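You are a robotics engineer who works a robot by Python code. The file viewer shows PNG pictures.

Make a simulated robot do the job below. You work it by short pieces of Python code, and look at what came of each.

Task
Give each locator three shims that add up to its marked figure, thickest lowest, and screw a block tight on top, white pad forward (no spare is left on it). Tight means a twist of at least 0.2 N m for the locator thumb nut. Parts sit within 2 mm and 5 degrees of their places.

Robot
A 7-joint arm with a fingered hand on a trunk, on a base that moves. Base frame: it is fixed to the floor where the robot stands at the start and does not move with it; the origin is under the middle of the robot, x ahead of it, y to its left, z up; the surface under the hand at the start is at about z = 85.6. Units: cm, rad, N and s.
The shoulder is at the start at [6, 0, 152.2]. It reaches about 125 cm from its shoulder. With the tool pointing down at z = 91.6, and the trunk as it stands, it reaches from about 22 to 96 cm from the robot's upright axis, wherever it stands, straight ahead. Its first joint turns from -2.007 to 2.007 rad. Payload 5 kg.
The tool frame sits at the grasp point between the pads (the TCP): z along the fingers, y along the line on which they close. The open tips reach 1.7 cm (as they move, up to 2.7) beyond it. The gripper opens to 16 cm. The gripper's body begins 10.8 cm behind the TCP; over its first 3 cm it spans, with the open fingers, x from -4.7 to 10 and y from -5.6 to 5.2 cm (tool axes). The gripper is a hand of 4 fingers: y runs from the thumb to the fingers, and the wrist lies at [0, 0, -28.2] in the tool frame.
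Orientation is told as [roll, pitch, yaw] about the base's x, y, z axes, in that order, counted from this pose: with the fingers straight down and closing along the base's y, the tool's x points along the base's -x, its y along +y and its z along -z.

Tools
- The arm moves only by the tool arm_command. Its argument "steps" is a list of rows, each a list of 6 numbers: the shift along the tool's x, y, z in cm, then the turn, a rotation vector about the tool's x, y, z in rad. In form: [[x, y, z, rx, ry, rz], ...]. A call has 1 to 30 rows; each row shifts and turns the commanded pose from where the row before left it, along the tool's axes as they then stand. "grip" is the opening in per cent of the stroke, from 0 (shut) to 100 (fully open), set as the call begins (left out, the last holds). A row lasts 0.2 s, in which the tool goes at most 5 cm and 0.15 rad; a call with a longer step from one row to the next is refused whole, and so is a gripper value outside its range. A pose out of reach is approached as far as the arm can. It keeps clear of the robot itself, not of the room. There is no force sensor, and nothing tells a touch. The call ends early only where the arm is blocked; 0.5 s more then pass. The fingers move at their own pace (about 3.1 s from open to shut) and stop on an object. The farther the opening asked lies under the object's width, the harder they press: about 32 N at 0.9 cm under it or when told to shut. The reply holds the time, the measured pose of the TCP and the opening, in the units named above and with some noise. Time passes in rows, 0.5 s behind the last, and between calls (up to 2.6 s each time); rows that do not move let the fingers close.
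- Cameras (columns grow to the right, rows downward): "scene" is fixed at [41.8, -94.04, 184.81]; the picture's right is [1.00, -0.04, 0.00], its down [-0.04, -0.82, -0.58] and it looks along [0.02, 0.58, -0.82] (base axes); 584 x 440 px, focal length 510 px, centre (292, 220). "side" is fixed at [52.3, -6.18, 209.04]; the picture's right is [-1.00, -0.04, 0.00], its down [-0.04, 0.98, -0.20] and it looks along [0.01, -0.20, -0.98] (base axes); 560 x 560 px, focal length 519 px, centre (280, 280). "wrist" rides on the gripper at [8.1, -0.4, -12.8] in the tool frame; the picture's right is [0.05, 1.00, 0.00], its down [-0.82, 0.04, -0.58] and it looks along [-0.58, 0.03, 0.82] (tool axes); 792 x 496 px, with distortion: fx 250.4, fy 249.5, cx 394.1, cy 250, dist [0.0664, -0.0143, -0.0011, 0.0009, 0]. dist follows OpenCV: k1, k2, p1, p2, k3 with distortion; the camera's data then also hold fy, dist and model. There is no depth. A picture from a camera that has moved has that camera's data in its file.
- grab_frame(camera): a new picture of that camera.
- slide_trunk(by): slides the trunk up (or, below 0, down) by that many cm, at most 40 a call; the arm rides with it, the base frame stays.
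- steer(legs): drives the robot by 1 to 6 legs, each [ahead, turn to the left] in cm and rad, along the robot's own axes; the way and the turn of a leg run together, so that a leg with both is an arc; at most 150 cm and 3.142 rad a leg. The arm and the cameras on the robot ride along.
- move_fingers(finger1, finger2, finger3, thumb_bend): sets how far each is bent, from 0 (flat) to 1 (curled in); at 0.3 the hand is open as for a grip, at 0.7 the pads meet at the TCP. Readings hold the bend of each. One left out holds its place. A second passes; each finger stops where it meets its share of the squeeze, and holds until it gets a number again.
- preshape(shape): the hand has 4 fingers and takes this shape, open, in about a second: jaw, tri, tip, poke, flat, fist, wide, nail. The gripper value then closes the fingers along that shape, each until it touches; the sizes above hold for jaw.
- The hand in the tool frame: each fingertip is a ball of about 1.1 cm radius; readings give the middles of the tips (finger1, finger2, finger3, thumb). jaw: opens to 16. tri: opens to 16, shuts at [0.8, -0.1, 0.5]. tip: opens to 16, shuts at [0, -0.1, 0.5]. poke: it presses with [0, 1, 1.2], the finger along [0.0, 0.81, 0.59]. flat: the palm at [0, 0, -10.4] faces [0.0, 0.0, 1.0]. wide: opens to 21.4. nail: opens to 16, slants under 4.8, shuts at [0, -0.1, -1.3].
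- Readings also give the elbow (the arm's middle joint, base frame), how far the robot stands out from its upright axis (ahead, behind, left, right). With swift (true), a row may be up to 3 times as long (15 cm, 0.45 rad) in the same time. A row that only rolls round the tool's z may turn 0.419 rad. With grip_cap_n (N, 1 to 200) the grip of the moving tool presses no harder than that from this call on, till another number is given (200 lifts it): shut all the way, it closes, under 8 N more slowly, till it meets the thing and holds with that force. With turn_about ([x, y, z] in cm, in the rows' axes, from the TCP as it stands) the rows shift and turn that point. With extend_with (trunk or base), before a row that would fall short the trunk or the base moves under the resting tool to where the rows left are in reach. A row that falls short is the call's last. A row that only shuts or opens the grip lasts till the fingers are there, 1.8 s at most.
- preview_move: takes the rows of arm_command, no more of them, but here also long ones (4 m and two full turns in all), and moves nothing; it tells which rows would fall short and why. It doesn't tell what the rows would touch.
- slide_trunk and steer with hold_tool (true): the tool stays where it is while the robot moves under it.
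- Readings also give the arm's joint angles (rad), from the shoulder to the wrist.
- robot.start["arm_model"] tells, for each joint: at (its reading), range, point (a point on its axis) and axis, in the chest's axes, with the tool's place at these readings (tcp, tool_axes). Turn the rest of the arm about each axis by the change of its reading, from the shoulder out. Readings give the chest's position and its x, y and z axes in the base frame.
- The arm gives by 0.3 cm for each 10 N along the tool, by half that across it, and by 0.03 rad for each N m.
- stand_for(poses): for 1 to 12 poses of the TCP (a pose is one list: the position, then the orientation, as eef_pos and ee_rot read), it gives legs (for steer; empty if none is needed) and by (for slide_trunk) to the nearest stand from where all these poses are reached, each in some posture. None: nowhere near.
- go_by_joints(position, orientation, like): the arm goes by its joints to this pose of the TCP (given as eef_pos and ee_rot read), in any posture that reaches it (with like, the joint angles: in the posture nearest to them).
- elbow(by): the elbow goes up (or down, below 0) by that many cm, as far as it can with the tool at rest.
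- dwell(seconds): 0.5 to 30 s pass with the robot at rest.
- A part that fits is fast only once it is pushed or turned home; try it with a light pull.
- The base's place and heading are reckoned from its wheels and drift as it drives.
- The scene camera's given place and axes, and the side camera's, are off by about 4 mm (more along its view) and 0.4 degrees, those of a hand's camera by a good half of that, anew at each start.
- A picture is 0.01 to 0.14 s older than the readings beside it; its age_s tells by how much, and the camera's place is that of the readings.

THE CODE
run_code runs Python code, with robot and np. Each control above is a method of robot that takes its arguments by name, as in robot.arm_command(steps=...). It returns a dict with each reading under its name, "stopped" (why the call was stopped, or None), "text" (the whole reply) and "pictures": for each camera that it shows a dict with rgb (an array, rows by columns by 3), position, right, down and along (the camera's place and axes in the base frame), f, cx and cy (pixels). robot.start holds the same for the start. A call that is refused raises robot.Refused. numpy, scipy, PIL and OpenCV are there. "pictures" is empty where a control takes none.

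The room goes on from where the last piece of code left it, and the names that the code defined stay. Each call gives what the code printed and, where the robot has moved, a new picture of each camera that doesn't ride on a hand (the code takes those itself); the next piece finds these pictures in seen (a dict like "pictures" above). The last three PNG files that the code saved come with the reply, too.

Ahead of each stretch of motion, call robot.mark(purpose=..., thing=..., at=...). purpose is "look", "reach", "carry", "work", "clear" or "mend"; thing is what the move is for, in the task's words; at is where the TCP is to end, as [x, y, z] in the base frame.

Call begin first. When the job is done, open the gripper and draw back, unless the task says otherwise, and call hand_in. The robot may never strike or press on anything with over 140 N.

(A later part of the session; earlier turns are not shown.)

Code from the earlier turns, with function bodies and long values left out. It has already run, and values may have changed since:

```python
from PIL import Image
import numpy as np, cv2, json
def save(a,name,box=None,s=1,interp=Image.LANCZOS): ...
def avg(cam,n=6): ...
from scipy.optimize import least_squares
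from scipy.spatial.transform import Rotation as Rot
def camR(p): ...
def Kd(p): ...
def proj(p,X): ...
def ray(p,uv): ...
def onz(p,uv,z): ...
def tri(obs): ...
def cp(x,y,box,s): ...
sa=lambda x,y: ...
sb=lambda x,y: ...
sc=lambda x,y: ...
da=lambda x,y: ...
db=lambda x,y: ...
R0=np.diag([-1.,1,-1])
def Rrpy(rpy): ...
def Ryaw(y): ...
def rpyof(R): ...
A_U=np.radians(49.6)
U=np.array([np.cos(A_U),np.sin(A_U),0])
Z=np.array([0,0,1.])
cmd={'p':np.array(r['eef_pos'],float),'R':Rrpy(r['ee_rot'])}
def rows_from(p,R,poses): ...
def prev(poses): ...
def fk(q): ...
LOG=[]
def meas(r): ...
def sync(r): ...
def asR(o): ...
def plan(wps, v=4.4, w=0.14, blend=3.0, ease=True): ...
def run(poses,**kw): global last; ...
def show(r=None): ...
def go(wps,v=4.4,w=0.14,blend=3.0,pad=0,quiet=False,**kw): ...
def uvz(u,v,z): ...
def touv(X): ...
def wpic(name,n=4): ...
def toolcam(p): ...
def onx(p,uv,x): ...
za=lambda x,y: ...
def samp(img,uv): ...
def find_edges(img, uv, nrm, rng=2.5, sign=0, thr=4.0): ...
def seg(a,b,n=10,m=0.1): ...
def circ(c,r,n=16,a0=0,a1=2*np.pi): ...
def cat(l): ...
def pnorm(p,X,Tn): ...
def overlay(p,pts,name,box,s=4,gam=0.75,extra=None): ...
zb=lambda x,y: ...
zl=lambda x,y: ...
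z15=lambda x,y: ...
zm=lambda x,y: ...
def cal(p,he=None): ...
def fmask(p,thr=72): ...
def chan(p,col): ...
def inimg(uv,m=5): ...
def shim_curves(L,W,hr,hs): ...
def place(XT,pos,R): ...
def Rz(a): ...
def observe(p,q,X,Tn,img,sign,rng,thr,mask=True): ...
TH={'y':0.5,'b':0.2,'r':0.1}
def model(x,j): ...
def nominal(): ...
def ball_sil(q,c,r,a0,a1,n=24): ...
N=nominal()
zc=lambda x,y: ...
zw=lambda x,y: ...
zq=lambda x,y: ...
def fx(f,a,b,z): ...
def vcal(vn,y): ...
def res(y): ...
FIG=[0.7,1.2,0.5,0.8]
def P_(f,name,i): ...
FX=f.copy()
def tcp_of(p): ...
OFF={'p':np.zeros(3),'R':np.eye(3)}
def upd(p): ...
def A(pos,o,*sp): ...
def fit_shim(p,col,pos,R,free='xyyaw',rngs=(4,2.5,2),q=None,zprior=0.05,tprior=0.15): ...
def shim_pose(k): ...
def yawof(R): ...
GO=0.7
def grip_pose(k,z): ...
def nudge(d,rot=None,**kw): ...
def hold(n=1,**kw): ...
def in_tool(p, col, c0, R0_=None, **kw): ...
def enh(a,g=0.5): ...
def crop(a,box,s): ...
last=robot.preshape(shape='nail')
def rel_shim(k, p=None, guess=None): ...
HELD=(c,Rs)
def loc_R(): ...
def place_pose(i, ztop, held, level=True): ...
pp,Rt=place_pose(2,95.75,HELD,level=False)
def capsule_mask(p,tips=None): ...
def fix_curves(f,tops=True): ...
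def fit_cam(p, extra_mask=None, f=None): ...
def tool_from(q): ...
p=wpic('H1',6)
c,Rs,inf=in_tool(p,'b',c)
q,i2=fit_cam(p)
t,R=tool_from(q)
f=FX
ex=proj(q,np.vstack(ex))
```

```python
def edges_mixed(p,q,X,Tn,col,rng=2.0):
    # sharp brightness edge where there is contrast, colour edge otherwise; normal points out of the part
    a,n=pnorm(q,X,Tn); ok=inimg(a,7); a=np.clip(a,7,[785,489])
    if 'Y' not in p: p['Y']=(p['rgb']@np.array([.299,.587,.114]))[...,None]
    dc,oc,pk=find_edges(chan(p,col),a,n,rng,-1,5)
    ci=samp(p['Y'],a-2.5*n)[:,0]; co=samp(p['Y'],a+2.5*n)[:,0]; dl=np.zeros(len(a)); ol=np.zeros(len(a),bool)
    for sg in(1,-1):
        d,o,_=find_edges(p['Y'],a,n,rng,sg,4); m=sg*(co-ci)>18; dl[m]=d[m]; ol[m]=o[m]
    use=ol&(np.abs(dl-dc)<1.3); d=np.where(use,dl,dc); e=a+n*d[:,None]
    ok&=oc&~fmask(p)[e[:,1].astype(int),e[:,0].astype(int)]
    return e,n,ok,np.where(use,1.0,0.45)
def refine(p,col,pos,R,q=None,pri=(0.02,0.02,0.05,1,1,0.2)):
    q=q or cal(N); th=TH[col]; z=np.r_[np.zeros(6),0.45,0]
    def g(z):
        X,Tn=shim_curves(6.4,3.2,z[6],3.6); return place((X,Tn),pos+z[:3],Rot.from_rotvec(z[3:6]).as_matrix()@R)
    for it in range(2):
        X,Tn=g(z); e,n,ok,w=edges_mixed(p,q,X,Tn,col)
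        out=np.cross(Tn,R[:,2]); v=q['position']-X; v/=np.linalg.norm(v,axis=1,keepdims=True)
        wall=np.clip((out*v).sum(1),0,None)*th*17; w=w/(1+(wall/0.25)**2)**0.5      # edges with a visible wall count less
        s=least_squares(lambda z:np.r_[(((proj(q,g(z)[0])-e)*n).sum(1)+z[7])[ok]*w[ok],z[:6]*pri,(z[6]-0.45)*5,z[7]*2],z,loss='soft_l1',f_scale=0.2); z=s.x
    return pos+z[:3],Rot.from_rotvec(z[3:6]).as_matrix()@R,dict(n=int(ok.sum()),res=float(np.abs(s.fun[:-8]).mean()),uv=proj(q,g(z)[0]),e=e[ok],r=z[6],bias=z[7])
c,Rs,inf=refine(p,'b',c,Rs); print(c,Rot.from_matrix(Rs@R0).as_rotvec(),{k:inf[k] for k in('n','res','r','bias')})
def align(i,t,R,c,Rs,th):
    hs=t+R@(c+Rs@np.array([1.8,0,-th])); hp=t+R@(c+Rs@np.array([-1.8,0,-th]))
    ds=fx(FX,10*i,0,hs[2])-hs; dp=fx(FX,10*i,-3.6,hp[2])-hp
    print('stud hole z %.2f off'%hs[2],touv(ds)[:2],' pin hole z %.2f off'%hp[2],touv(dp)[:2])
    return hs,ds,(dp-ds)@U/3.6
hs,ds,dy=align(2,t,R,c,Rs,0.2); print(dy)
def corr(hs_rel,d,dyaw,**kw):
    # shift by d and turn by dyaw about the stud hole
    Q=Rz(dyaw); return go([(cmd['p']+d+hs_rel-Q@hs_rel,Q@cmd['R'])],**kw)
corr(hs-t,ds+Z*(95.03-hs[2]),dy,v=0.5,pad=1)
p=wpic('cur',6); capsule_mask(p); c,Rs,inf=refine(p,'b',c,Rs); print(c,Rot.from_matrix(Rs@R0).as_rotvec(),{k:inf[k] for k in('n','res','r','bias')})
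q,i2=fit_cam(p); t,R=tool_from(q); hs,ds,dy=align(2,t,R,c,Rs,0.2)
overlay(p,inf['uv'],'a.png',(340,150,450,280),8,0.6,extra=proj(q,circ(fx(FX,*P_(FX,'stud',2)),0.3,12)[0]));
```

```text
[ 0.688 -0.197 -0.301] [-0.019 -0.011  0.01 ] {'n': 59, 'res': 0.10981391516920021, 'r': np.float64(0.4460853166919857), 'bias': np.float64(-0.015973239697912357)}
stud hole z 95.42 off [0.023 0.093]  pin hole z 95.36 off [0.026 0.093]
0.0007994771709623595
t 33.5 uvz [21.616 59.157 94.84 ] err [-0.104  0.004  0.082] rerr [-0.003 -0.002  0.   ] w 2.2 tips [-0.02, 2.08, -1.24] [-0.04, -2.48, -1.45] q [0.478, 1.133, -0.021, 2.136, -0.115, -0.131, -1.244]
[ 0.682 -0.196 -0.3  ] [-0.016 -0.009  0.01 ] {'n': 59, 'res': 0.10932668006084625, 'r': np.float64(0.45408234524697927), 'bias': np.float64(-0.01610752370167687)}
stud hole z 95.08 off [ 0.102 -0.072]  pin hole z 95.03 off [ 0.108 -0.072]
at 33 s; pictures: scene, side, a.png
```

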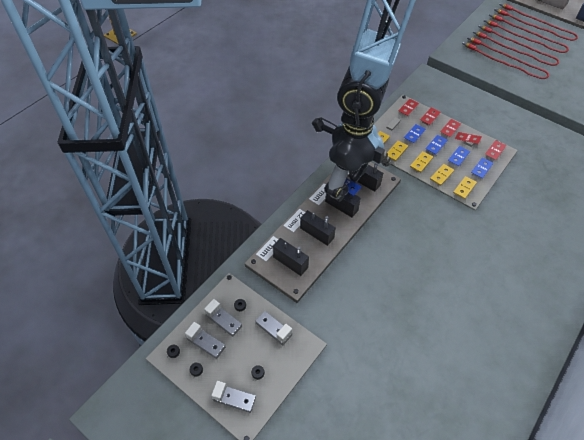

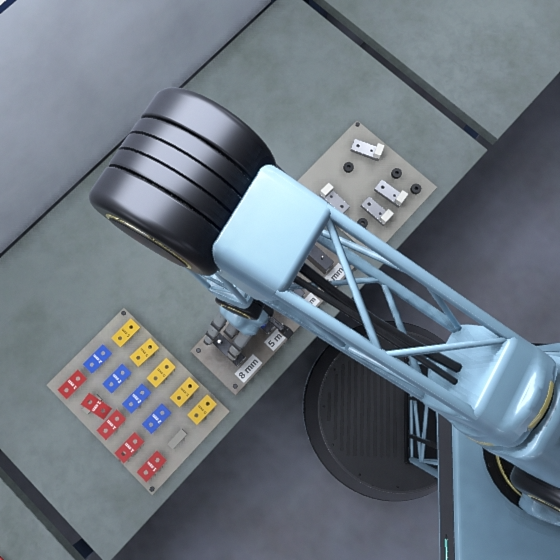

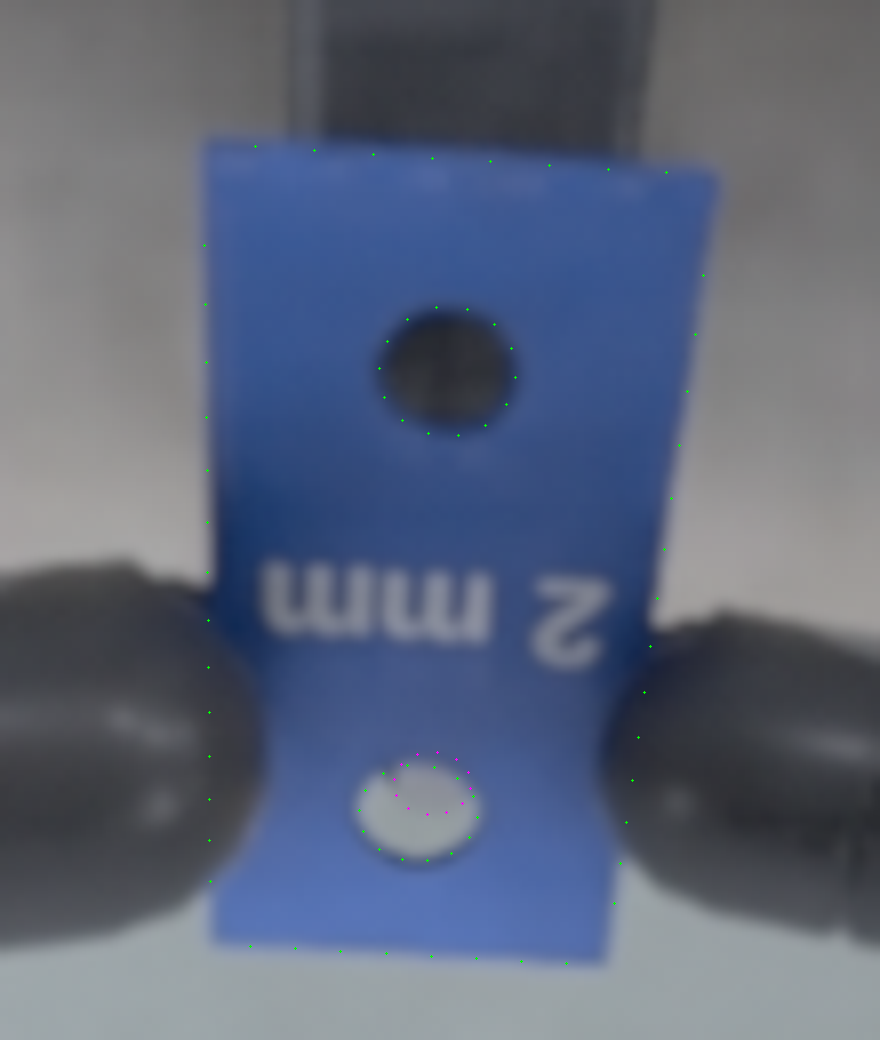

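```python
def check(i,col,c,Rs,n=4):
    p=wpic('cur',n); capsule_mask(p); c,Rs,inf=refine(p,col,c,Rs)
    q,i2=fit_cam(p); t,R=tool_from(q)
    print('held',c,Rot.from_matrix(Rs@R0).as_rotvec(),inf['n'],round(inf['res'],2),'| cam',i2['n'],round(i2['res'],2),'off',touv(t-cmd['p']),Rot.from_matrix(R@cmd['R'].T).as_rotvec())
    hs,ds,dy=align(i,t,R,c,Rs,TH[col]); return dict(p=p,c=c,Rs=Rs,inf=inf,q=q,t=t,R=R,hs=hs,ds=ds,dy=dy)
K=check(2,'b',c,Rs)
print(LOG[-1]['text'])
```

```text
held [ 0.68  -0.196 -0.297] [-0.017 -0.009  0.009] 59 0.11 | cam 128 0.1 off [-0.092 -0.123  0.201] [-0.006 -0.003  0.001]
stud hole z 95.08 off [ 0.102 -0.074]  pin hole z 95.03 off [ 0.108 -0.074]
t: 33.5
eef_pos: [59.06, -21.88, 94.84]
ee_rot: [-0.003, -0.003, -0.699]
width: 2.2
shape: nail
bend: [0.22, 0.71, 0.13, 0.54]
fingertips: [[2.98, 10.07, 0.17], [-0.02, 2.08, -1.24], [-3.03, 11.06, -0.47], [-0.04, -2.48, -1.45]]
joint angles: [0.478, 1.133, -0.021, 2.136, -0.115, -0.131, -1.244]
elbow: [60.96, -21.6, 169.3]
joints allow a turn about the tool's z of: [6.283, -3.491]
trunk travel left (down, up): [-87.7, 11.3]
robot x, y, heading: [12.82, -0.05, -0.002]
stands out: [57.2, 31.0, 35.0, 35.0]
chest position: [13.11, -0.04, 151.99]
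chest axes: [[1.0, 0.0017, -0.0002], [-0.0017, 1.0, 0.0003], [0.0002, -0.0003, 1.0]]
at 33 s; pictures: none, as the robot has not moved
```

```python
for L in LOG: print(L['t'],L['shape'],L['width'],L['bend'],L['fingertips'][0],L['fingertips'][2],L['chest position'])
save(K['p']['rgb']**0.7*255**0.3,'a.png',None,1.5)
```

```text
5.4 nail 4.5 [0.02, 0.65, 0.04, 0.5] [3.05, 12.35, -1.42] [-2.9, 12.35, -1.28] [13.08, -0.1, 152.16]
7.3 nail 4.64 [0.02, 0.63, 0.02, 0.47] [2.97, 12.31, -1.39] [-3.01, 12.34, -1.47] [13.05, 0.05, 152.18]
10.1 tip 6.62 [0.02, 0.57, 0.02, 0.49] [2.97, 12.31, -1.39] [-3.01, 12.34, -1.47] [13.05, 0.07, 152.18]
14.1 tip 4.11 [0.01, 0.6, 0.02, 0.6] [2.94, 12.44, -1.51] [-3.03, 12.4, -1.33] [13.03, 0.06, 152.18]
15.1 tip 4.17 [0.01, 0.6, 0.02, 0.59] [2.94, 12.44, -1.51] [-3.03, 12.4, -1.33] [13.01, 0.1, 152.19]
15.6 tip 4.06 [0.01, 0.6, 0.02, 0.6] [2.94, 12.44, -1.51] [-3.03, 12.4, -1.33] [13.0, 0.07, 152.18]
16.7 tip 2.77 [0.01, 0.63, 0.02, 0.63] [2.94, 12.44, -1.51] [-3.0, 12.28, -1.28] [13.03, 0.05, 152.16]
18.2 tip 0.79 [0.02, 0.69, 0.01, 0.67] [2.99, 12.41, -1.54] [-2.99, 12.46, -1.4] [13.06, 0.02, 152.18]
19.0 tip 0.0 [0.02, 0.71, 0.04, 0.7] [2.98, 12.41, -1.39] [-2.9, 12.14, -1.27] [13.05, 0.03, 152.18]
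24.6 nail 3.87 [0.01, 0.65, 0.01, 0.5] [3.06, 12.38, -1.34] [-3.03, 12.44, -1.51] [13.05, 0.03, 152.18]
25.9 nail 3.27 [0.02, 0.67, 0.03, 0.52] [3.01, 12.31, -1.51] [-2.99, 12.18, -1.2] [13.05, 0.01, 152.18]
26.8 nail 3.25 [0.02, 0.67, 0.04, 0.52] [3.01, 12.31, -1.51] [-3.04, 11.96, -1.17] [13.05, 0.04, 152.18]
28.3 nail 2.24 [0.17, 0.71, 0.14, 0.54] [2.98, 10.62, -0.16] [-3.1, 10.82, -0.21] [13.05, 0.03, 152.18]
29.6 nail 2.21 [0.22, 0.71, 0.13, 0.54] [2.98, 10.07, 0.17] [-3.03, 11.06, -0.47] [13.05, 0.02, 152.18]
33.0 nail 2.2 [0.22, 0.71, 0.13, 0.54] [2.98, 10.07, 0.17] [-3.03, 11.06, -0.47] [13.13, -0.07, 152.09]
33.5 nail 2.2 [0.22, 0.71, 0.13, 0.54] [2.98, 10.07, 0.17] [-3.03, 11.06, -0.47] [13.11, -0.04, 151.99]
at 33 s; pictures: a.png
```

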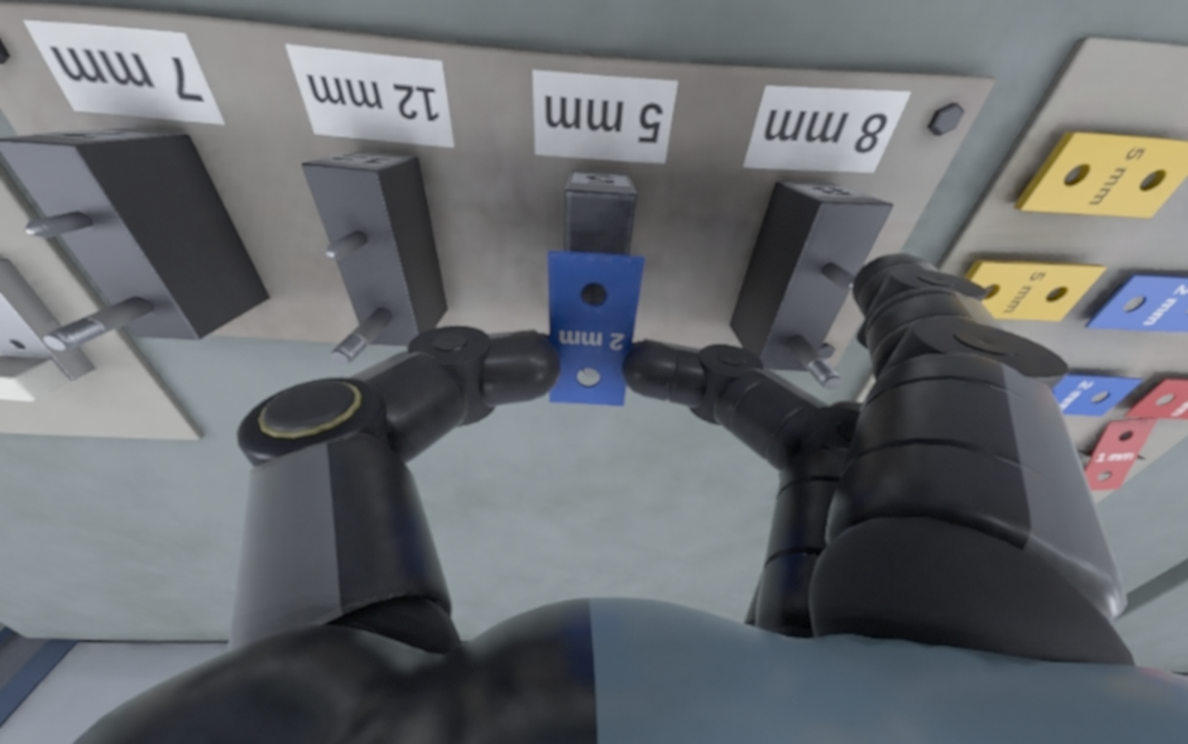

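```python
p0=cmd['p'].copy()
run([(p0+K['ds']*0.9,cmd['R']),(p0+K['ds']*0.9-Z*0.2,cmd['R']),(p0+K['ds']*0.9-Z*0.4,cmd['R'])]); show()
K=check(2,'b',K['c'],K['Rs'])
im1=overlay(K['p'],K['inf']['uv'],None,(340,150,450,280),5,0.6)
hold(3,grip_cap_n=10); print(last['bend'],last['fingertips'])
K=check(2,'b',K['c'],K['Rs'])
Image.fromarray(np.hstack([im1,overlay(K['p'],K['inf']['uv'],None,(340,150,450,280),5,0.6)])).save('a.png')
```

```text
t 34.3 uvz [21.684 59.191 94.57 ] err [-0.043 -0.079  0.212] rerr [-0.003 -0.002  0.   ] w 2.2 tips [-0.02, 2.08, -1.24] [-0.04, -2.48, -1.45] q [0.475, 1.141, -0.021, 2.131, -0.113, -0.136, -1.241]
held [ 0.697 -0.195 -0.325] [-0.019 -0.008  0.008] 59 0.11 | cam 128 0.09 off [-0.044 -0.132  0.196] [-0.006 -0.002  0.001]
stud hole z 94.70 off [-0.041  0.018]  pin hole z 94.65 off [-0.03   0.018]
t 35.0 uvz [21.69  59.199 94.58 ] err [-0.033 -0.079  0.222] rerr [-0.005 -0.004  0.   ] w 2.12 tips [-0.02, 2.08, -1.24] [-0.04, -2.48, -1.45] q [0.476, 1.141, -0.021, 2.131, -0.113, -0.136, -1.241]
[0.16, 0.71, 0.1, 0.54] [[3.03, 10.83, -0.3], [-0.02, 2.08, -1.24], [-2.95, 11.38, -0.56], [-0.04, -2.48, -1.45]]
held [ 0.698 -0.189 -0.306] [ 0.006 -0.004  0.008] 59 0.13 | cam 128 0.09 off [-0.054 -0.124  0.2  ] [-0.005 -0.003  0.001]
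stud hole z 94.68 off [-0.032  0.012]  pin hole z 94.65 off [-0.02   0.012]
at 35 s; pictures: scene, side, a.png
```

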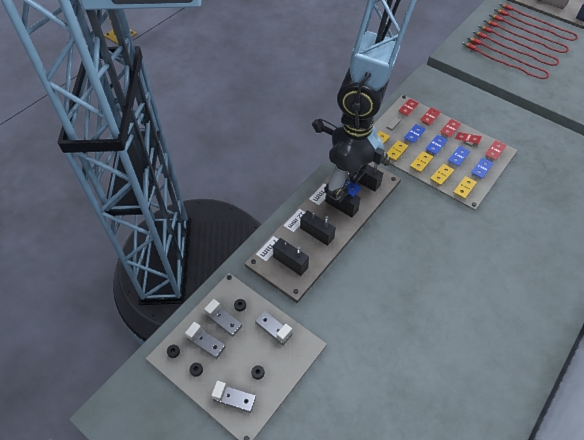

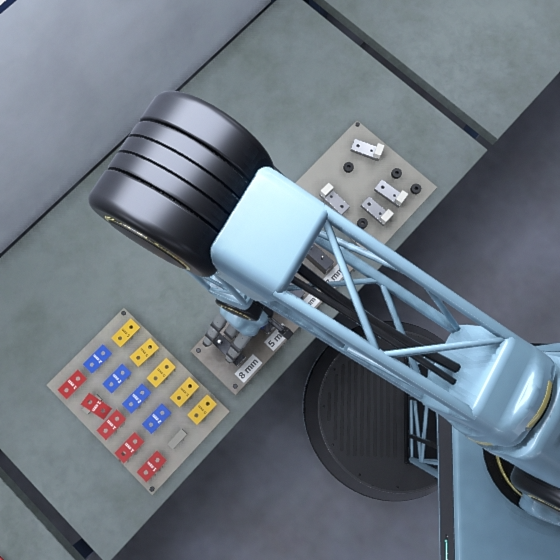

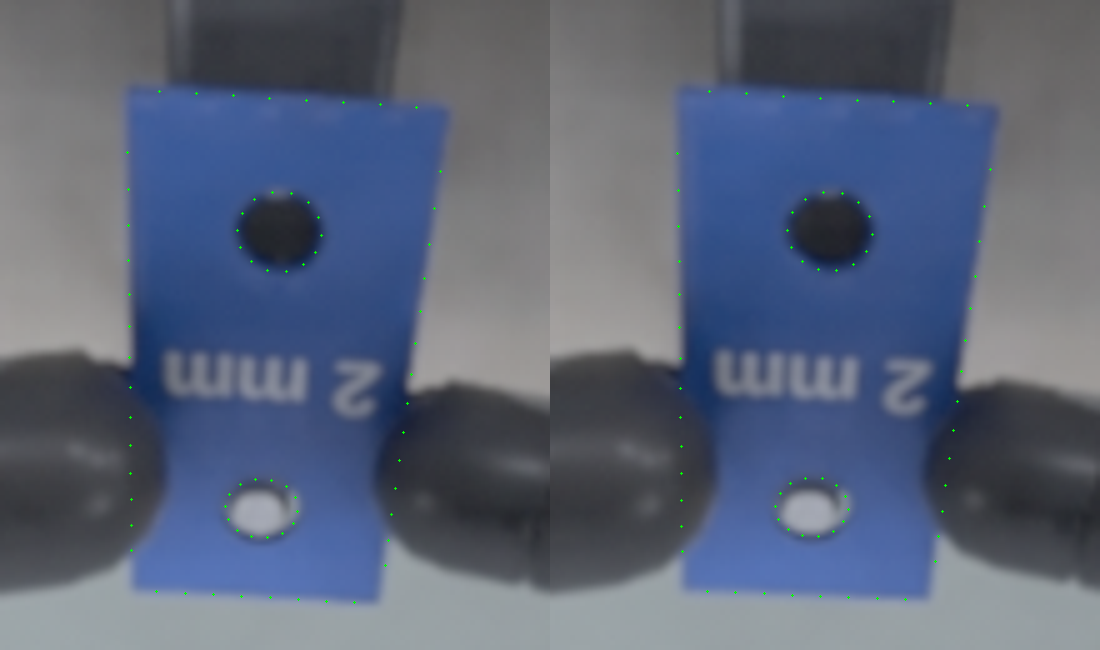

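```python
robot.mark(purpose='carry',thing='2 mm shim',at=[*uvz(21.7,59.1,92.4).round(1)])
nudge(K['ds']*0.7-Z*1.0,v=0.25); print(last['bend'],last['fingertips'])
K=check(2,'b',K['c'],K['Rs'])
overlay(K['p'],K['inf']['uv'],'a.png',(150,60,700,400),2.2,0.6);
```

```text
t 36.5 uvz [21.649 59.181 93.61 ] err [-0.064 -0.076  0.252] rerr [-0.003 -0.002  0.   ] w 2.12 tips [-0.02, 2.08, -1.24] [-0.04, -2.48, -1.45] q [0.475, 1.162, -0.023, 2.117, -0.115, -0.143, -1.239]
[0.15, 0.71, 0.12, 0.54] [[3.01, 10.98, -0.43], [-0.02, 2.08, -1.24], [-2.84, 11.11, -0.27], [-0.04, -2.48, -1.45]]
held [ 0.723 -0.191 -0.326] [ 0.004 -0.009  0.007] 55 0.12 | cam 124 0.1 off [-0.049 -0.134  0.228] [-0.005 -0.003  0.002]
stud hole z 93.73 off [-0.015  0.038]  pin hole z 93.69 off [0.    0.038]
at 37 s; pictures: scene, side, a.png
```

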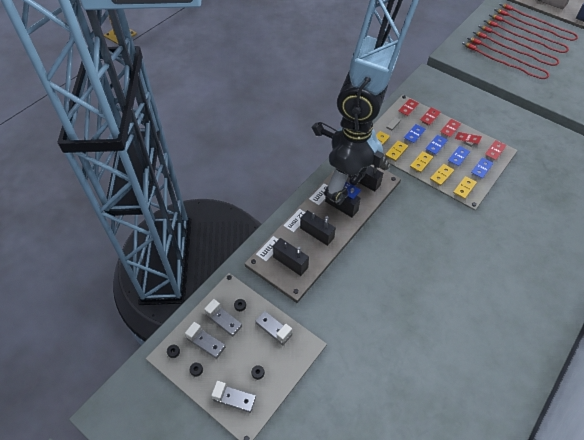

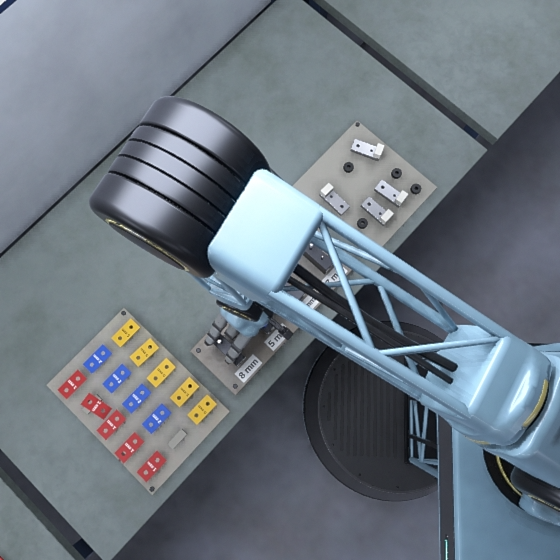

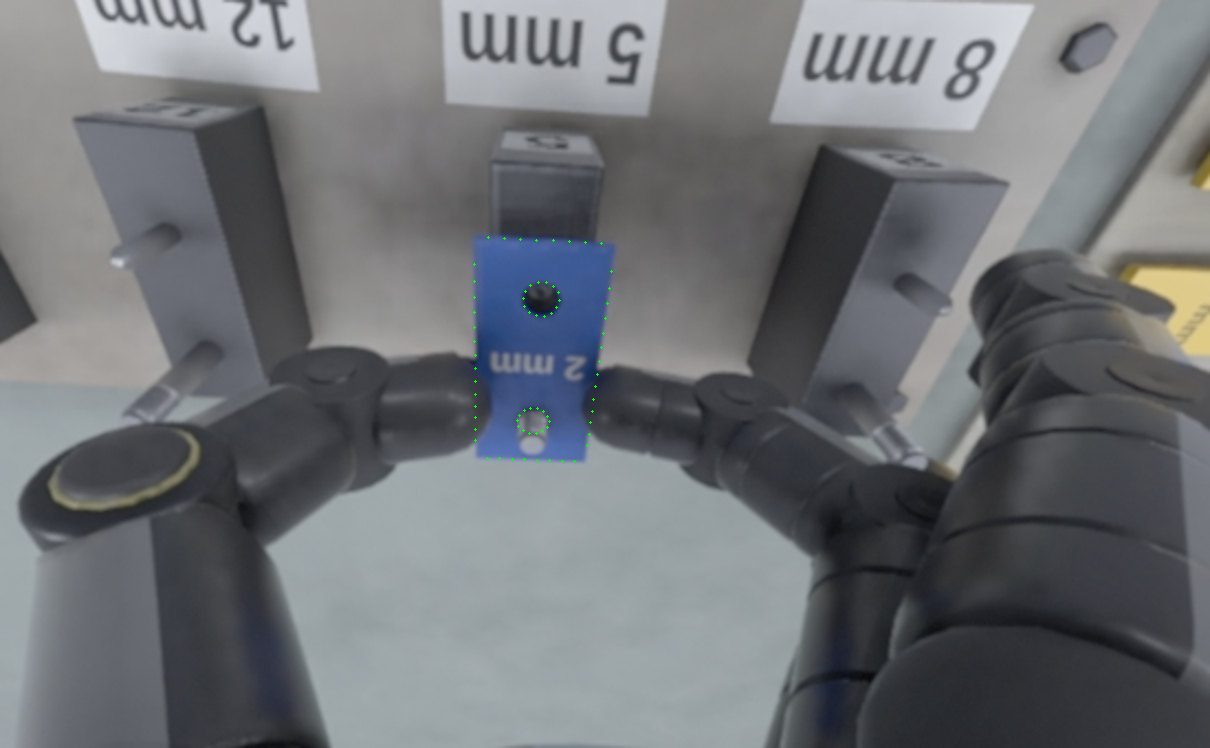

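```python
last=robot.move_fingers(finger1=0,finger3=0); show(); print(last['bend'],last['fingertips'],last['shape'])
K=check(2,'b',K['c'],K['Rs'])
overlay(K['p'],K['inf']['uv'],'a.png',(150,60,700,400),2.2,0.6);
```

```text
t 37.4 uvz [21.656 59.189 93.62 ] err [-0.054 -0.076  0.262] rerr [-0.003 -0.002  0.   ] w 13.55 tips [-0.02, 2.08, -1.24] [-0.04, -2.48, -1.45] q [0.475, 1.162, -0.023, 2.119, -0.115, -0.143, -1.239]
[0.04, 0.71, 0.13, 0.54] [[3.05, 12.18, -1.29], [-0.02, 2.08, -1.24], [-2.97, 11.06, -0.33], [-0.04, -2.48, -1.45]] fingers
held [ 0.738 -0.195 -0.351] [ 0.006 -0.008  0.01 ] 55 0.15 | cam 124 0.1 off [-0.046 -0.125  0.237] [-0.005 -0.003  0.001]
stud hole z 93.77 off [-0.009  0.044]  pin hole z 93.72 off [-0.003  0.043]
at 37 s; pictures: scene, side, a.png
```

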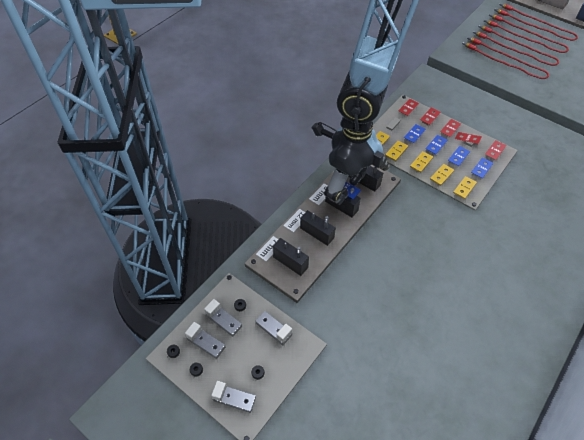

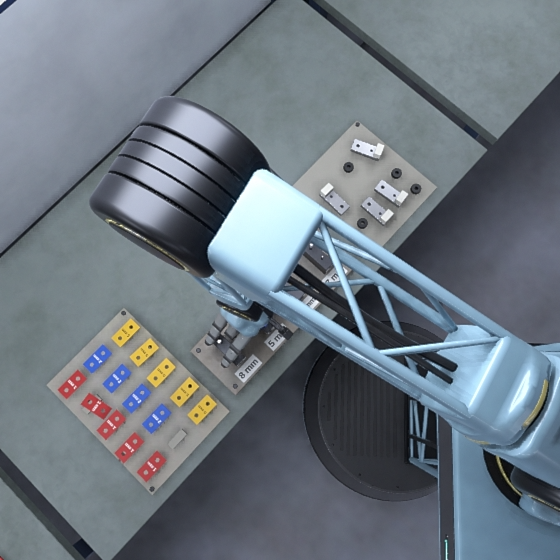

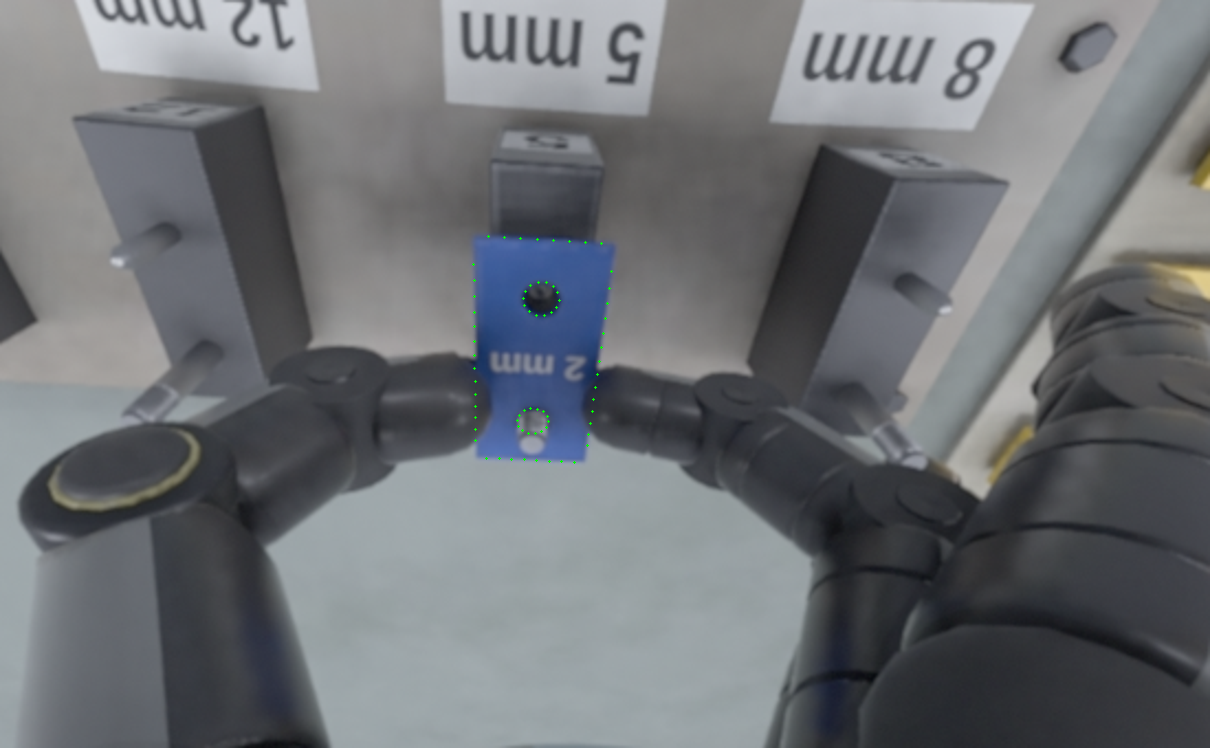

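```python
nudge(K['ds']*0.7-Z*1.15,v=0.3); print(last['bend'],last['fingertips'])
K=check(2,'b',K['c'],K['Rs'])
overlay(K['p'],K['inf']['uv'],'a.png',(150,60,700,400),2.2,0.6);
```

```text
t 38.9 uvz [21.775 59.021 92.45 ] err [-0.124  0.148  0.242] rerr [-0.003 -0.002  0.   ] w 13.55 tips [-0.02, 2.08, -1.24] [-0.04, -2.48, -1.45] q [0.473, 1.187, -0.023, 2.1, -0.117, -0.15, -1.237]
[0.04, 0.71, 0.1, 0.54] [[3.05, 12.18, -1.29], [-0.02, 2.08, -1.24], [-2.95, 11.41, -0.57], [-0.04, -2.48, -1.45]]
held [ 0.7   -0.2   -0.297] [ 0.008 -0.006  0.011] 52 0.1 | cam 118 0.07 off [-0.002 -0.123  0.209] [-0.005 -0.002  0.002]
stud hole z 92.53 off [-0.04  -0.027]  pin hole z 92.49 off [-0.038 -0.027]
at 39 s; pictures: scene, side, a.png
```

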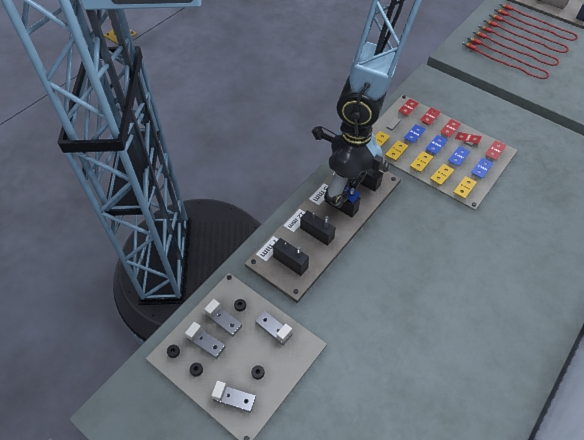

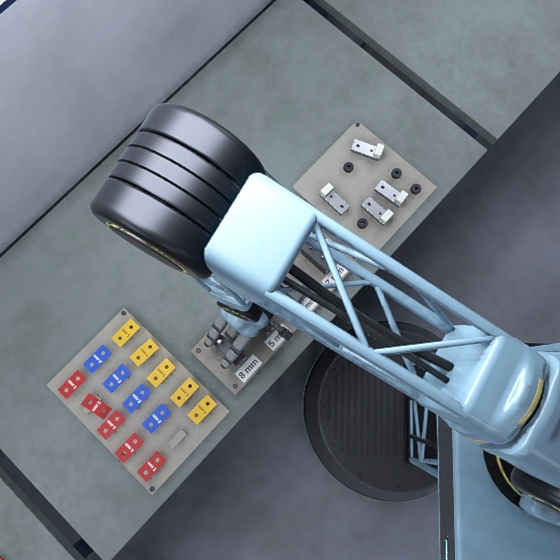

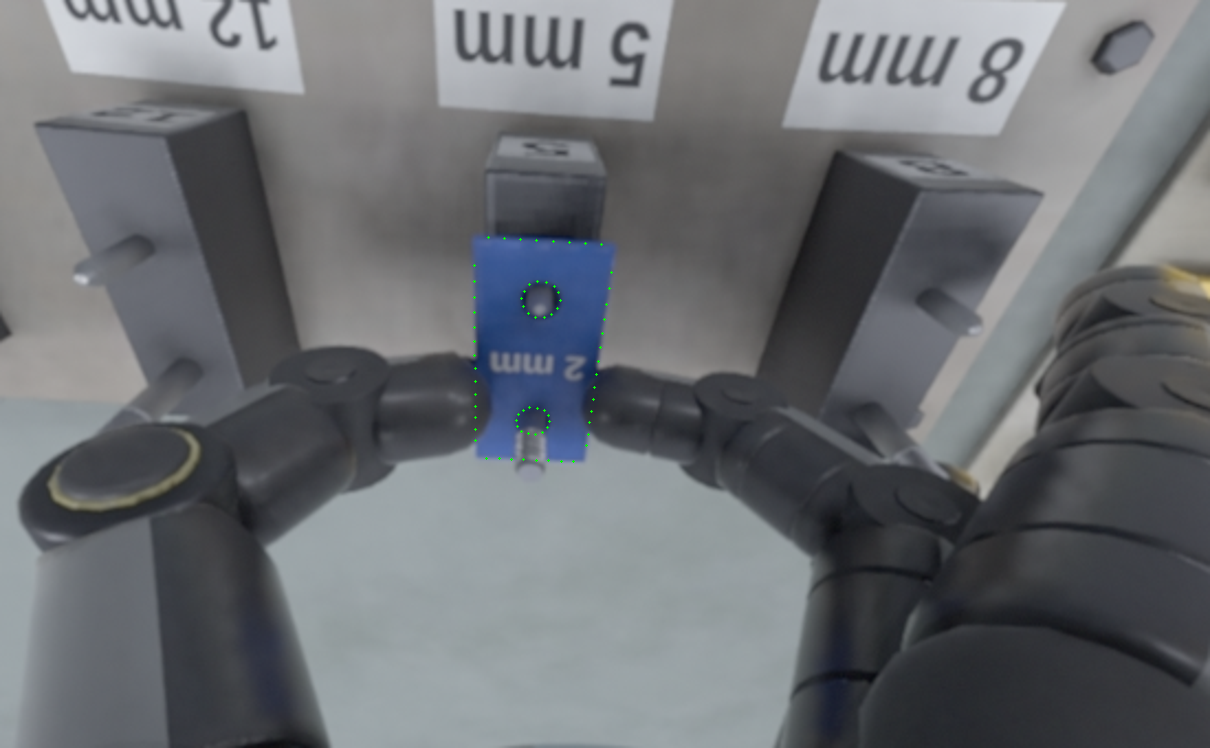

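```python
robot.mark(purpose='clear',thing='2 mm shim',at=[*uvz(21.7,59.1,97.3).round(1)])
last=robot.move_fingers(finger2=0.6,thumb_bend=0.52); show(); print(last['bend'],last['fingertips'],last['shape'])
p=wpic('cur'); im1=overlay(p,None,None,(150,60,700,400),2,0.6)
nudge(Z*5.6,v=2.5)
p=wpic('cur'); im2=overlay(p,None,None,(150,0,700,300),2,0.6); Image.fromarray(np.vstack([im1,im2])).save('a.png')
capsule_mask(p); q,i2=fit_cam(p)
c,Rs,inf=fit_shim(p,'b',fx(FX,20,-1.8,91.9),loc_R(),q=q,free='all',zprior=1); c,Rs,inf=refine(p,'b',c,Rs,q=q); print(touv(c-fx(FX,20,-1.8,91.9)),Rot.from_matrix(Rs@loc_R().T).as_rotvec(),inf['n'])
```

```text
t 40.2 uvz [21.775 59.021 92.43 ] err [-0.124  0.148  0.222] rerr [-0.003 -0.002  0.   ] w 14.8 tips [0.03, 1.68, -0.77] [0.0, -3.41, -0.79] q [0.473, 1.189, -0.023, 2.1, -0.115, -0.152, -1.237]
[0.0, 0.71, 0.11, 0.52] [[3.01, 12.64, -1.6], [0.03, 1.68, -0.77], [-3.06, 11.29, -0.47], [0.0, -3.41, -0.79]] fingers
t 41.3 uvz [21.869 59.27  98.24 ] err [0.126 0.058 0.432] rerr [-0.003 -0.005  0.   ] w 15.11 tips [-0.02, 1.79, -0.35] [0.0, -3.47, -0.74] q [0.476, 1.063, -0.019, 2.176, -0.129, -0.103, -1.227]
[-0.047 -0.005  0.002] [-0.023  0.013  0.027] 66
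at 41 s; pictures: scene, side, a.png
```

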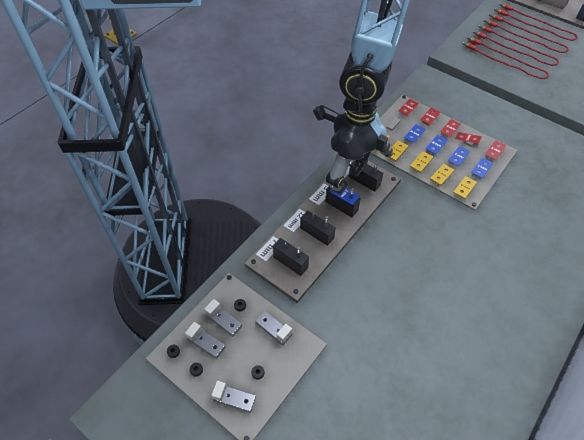

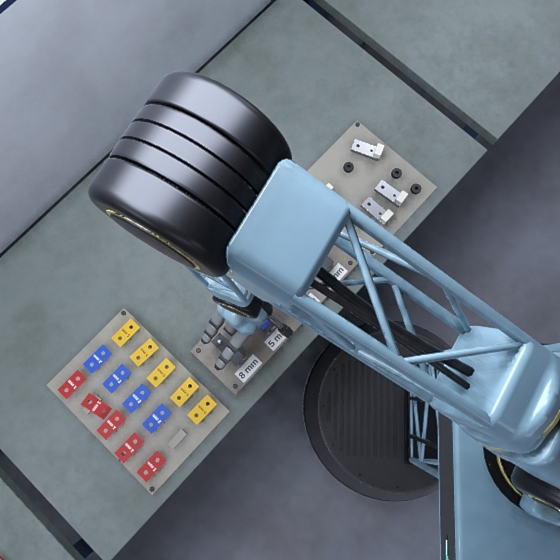

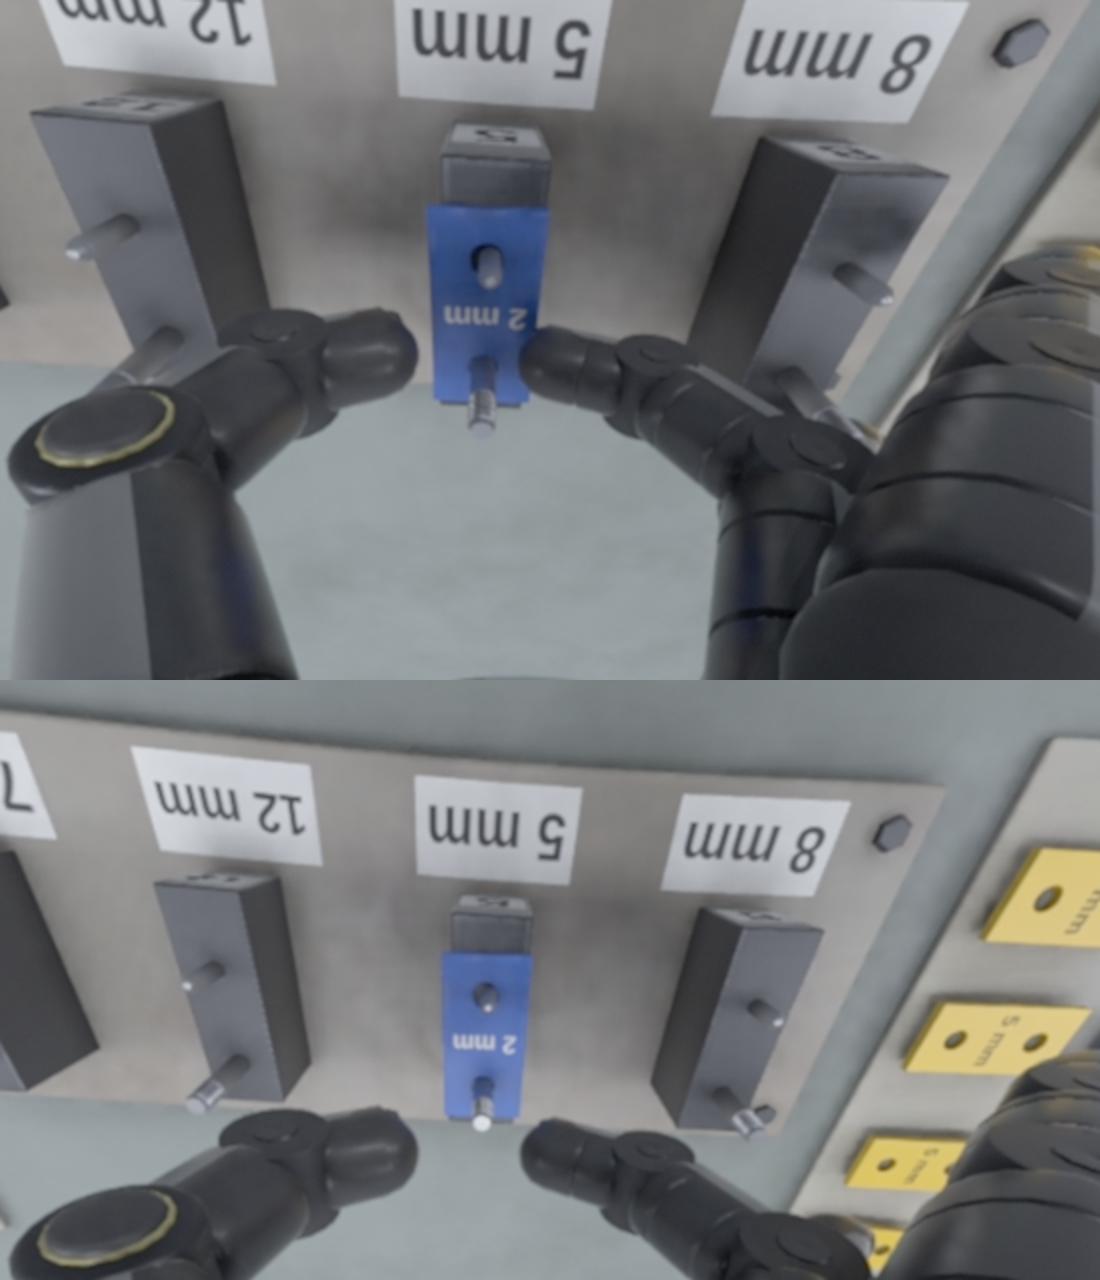

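```python
OFF['p']=uvz(0.0,-0.08,0.25); OFF['R']=Rot.from_rotvec([-0.002,-0.003,0]).as_matrix()
g,yw=grip_pose('b2',89.2)
robot.mark(purpose='reach',thing='2 mm shim',at=[*g[:2].round(1),86.1])
go([A(uvz(41,59.4,98.2),yw-0.5),A(g+Z*3-U*1,yw),A(g,yw,2.0)],blend=4,grip=21,grip_cap_n=200)
print(last['shape'],last['bend'],last['fingertips'])
p=wpic('cur'); save(p['rgb'],'a.png',None,1.5)
```

```text
t 44.6 uvz [54.773 59.591 89.12 ] err [0.018 0.106 0.17 ] rerr [-0.002 -0.002 -0.   ] w 3.37 tips [-0.1, 2.71, -1.17] [0.02, -2.95, -1.41] q [0.061, 1.297, 0.133, 1.669, -0.62, 0.22, -1.845]
nail [0.0, 0.67, 0.01, 0.52] [[2.97, 12.48, -1.51], [-0.1, 2.71, -1.17], [-3.08, 12.36, -1.37], [0.02, -2.95, -1.41]]
at 45 s; pictures: scene, side, a.png
```

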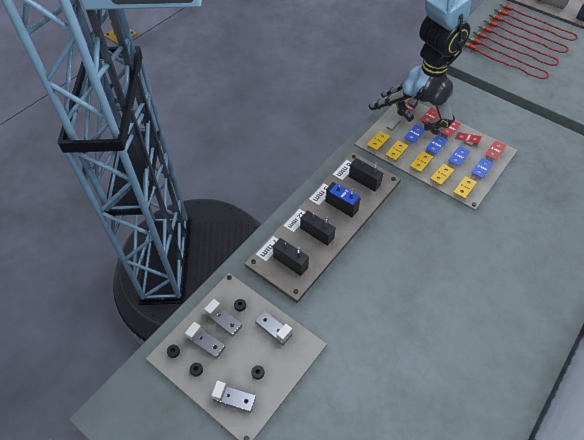

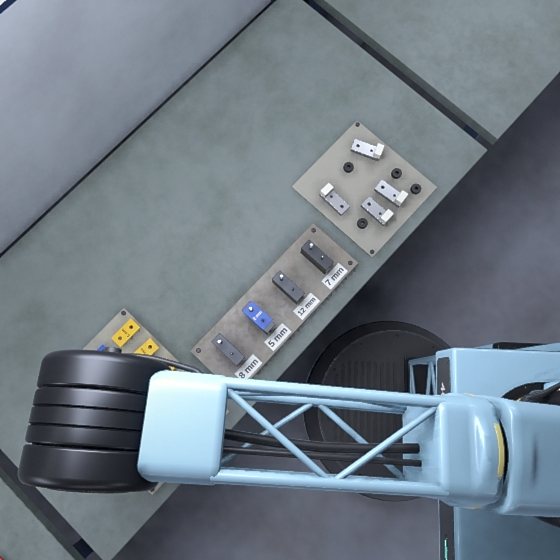

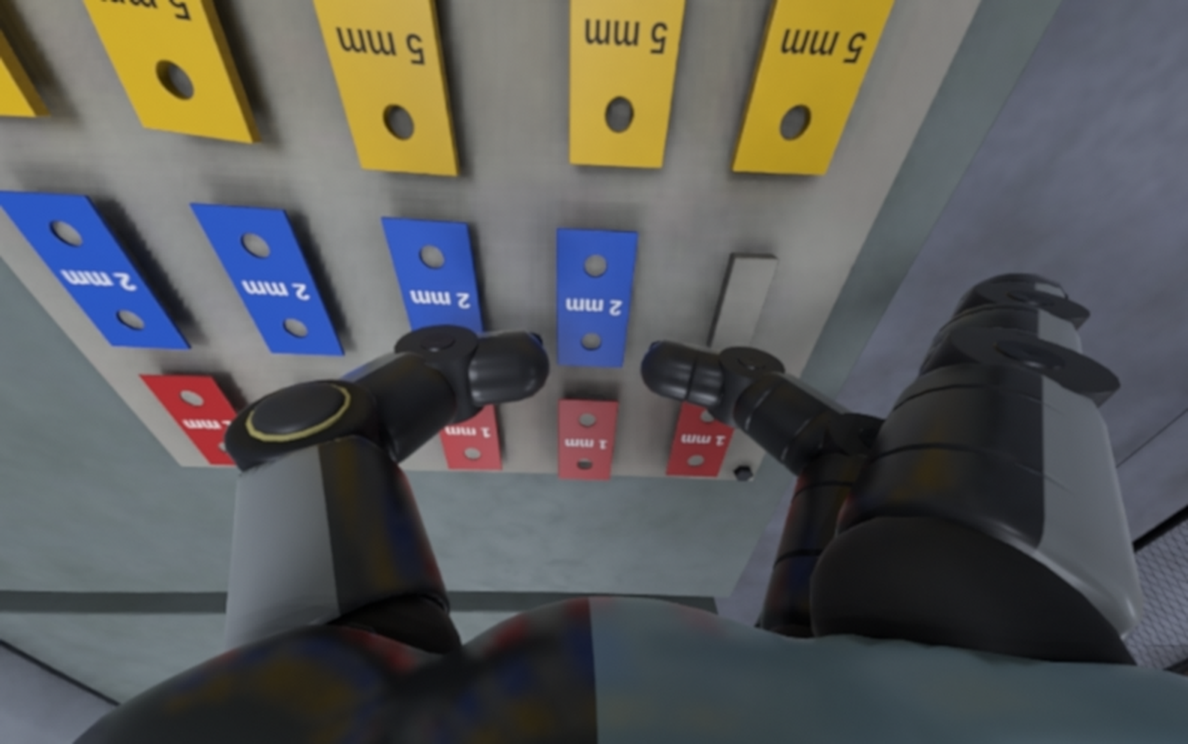

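```python
def see_shim(k,guess=None):
    p=wpic('cur'); capsule_mask(p); col=k[0]
    t=cmd['p']+OFF['p']; R=OFF['R']@cmd['R']
    if guess is None: c0,R0_=shim_pose(k); guess=(R.T@(c0-t),R.T@R0_)
    c,Rs,inf=fit_shim(p,col,guess[0],guess[1],free='all',q=cal(N),zprior=1,tprior=0.005,rngs=(7,4,2.5))
    c,Rs,inf=refine(p,col,c,Rs,pri=(0.02,0.02,0.05,20,20,0.2))
    print(k,'in tool',c,Rot.from_matrix(Rs@R0).as_rotvec(),inf['n'],round(inf['res'],2)); return c,Rs,inf,p
def to_rel(c,Rs,want,dyaw_want=0.0):
    # commanded pose that brings the part (c,Rs in the tool) to 'want' in the tool, square to the pinch
    a=yawof(Rs@R0)-dyaw_want; Q=Rz(a)
    return cmd['p']+cmd['R']@(c-Q@np.array(want)),cmd['R']@Q
c,Rs,inf,p=see_shim('b2')
pp,RR=to_rel(c,Rs,[GO,-0.15,-0.47])
go([(pp+Z*1.3,RR,1.2),(pp,RR,0.6)],blend=0.5,pad=1)
c,Rs,inf,p=see_shim('b2',(np.array([GO,-0.15,-0.47]),R0))
overlay(p,inf['uv'],'a.png',(220,110,580,350),3.3);
```

```text
b2 in tool [ 0.812 -0.095  2.419] [0.003 0.003 0.   ] 72 0.09
t 45.9 uvz [54.535 59.465 86.34 ] err [-0.109  0.05   0.279] rerr [-0.002 -0.002  0.   ] w 3.37 tips [-0.1, 2.71, -1.17] [0.02, -2.95, -1.41] q [0.054, 1.349, 0.124, 1.628, -0.627, 0.206, -1.838]
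b2 in tool [ 0.715 -0.226 -0.289] [ 0.004 -0.008 -0.   ] 67 0.05
at 46 s; pictures: scene, side, a.png
```

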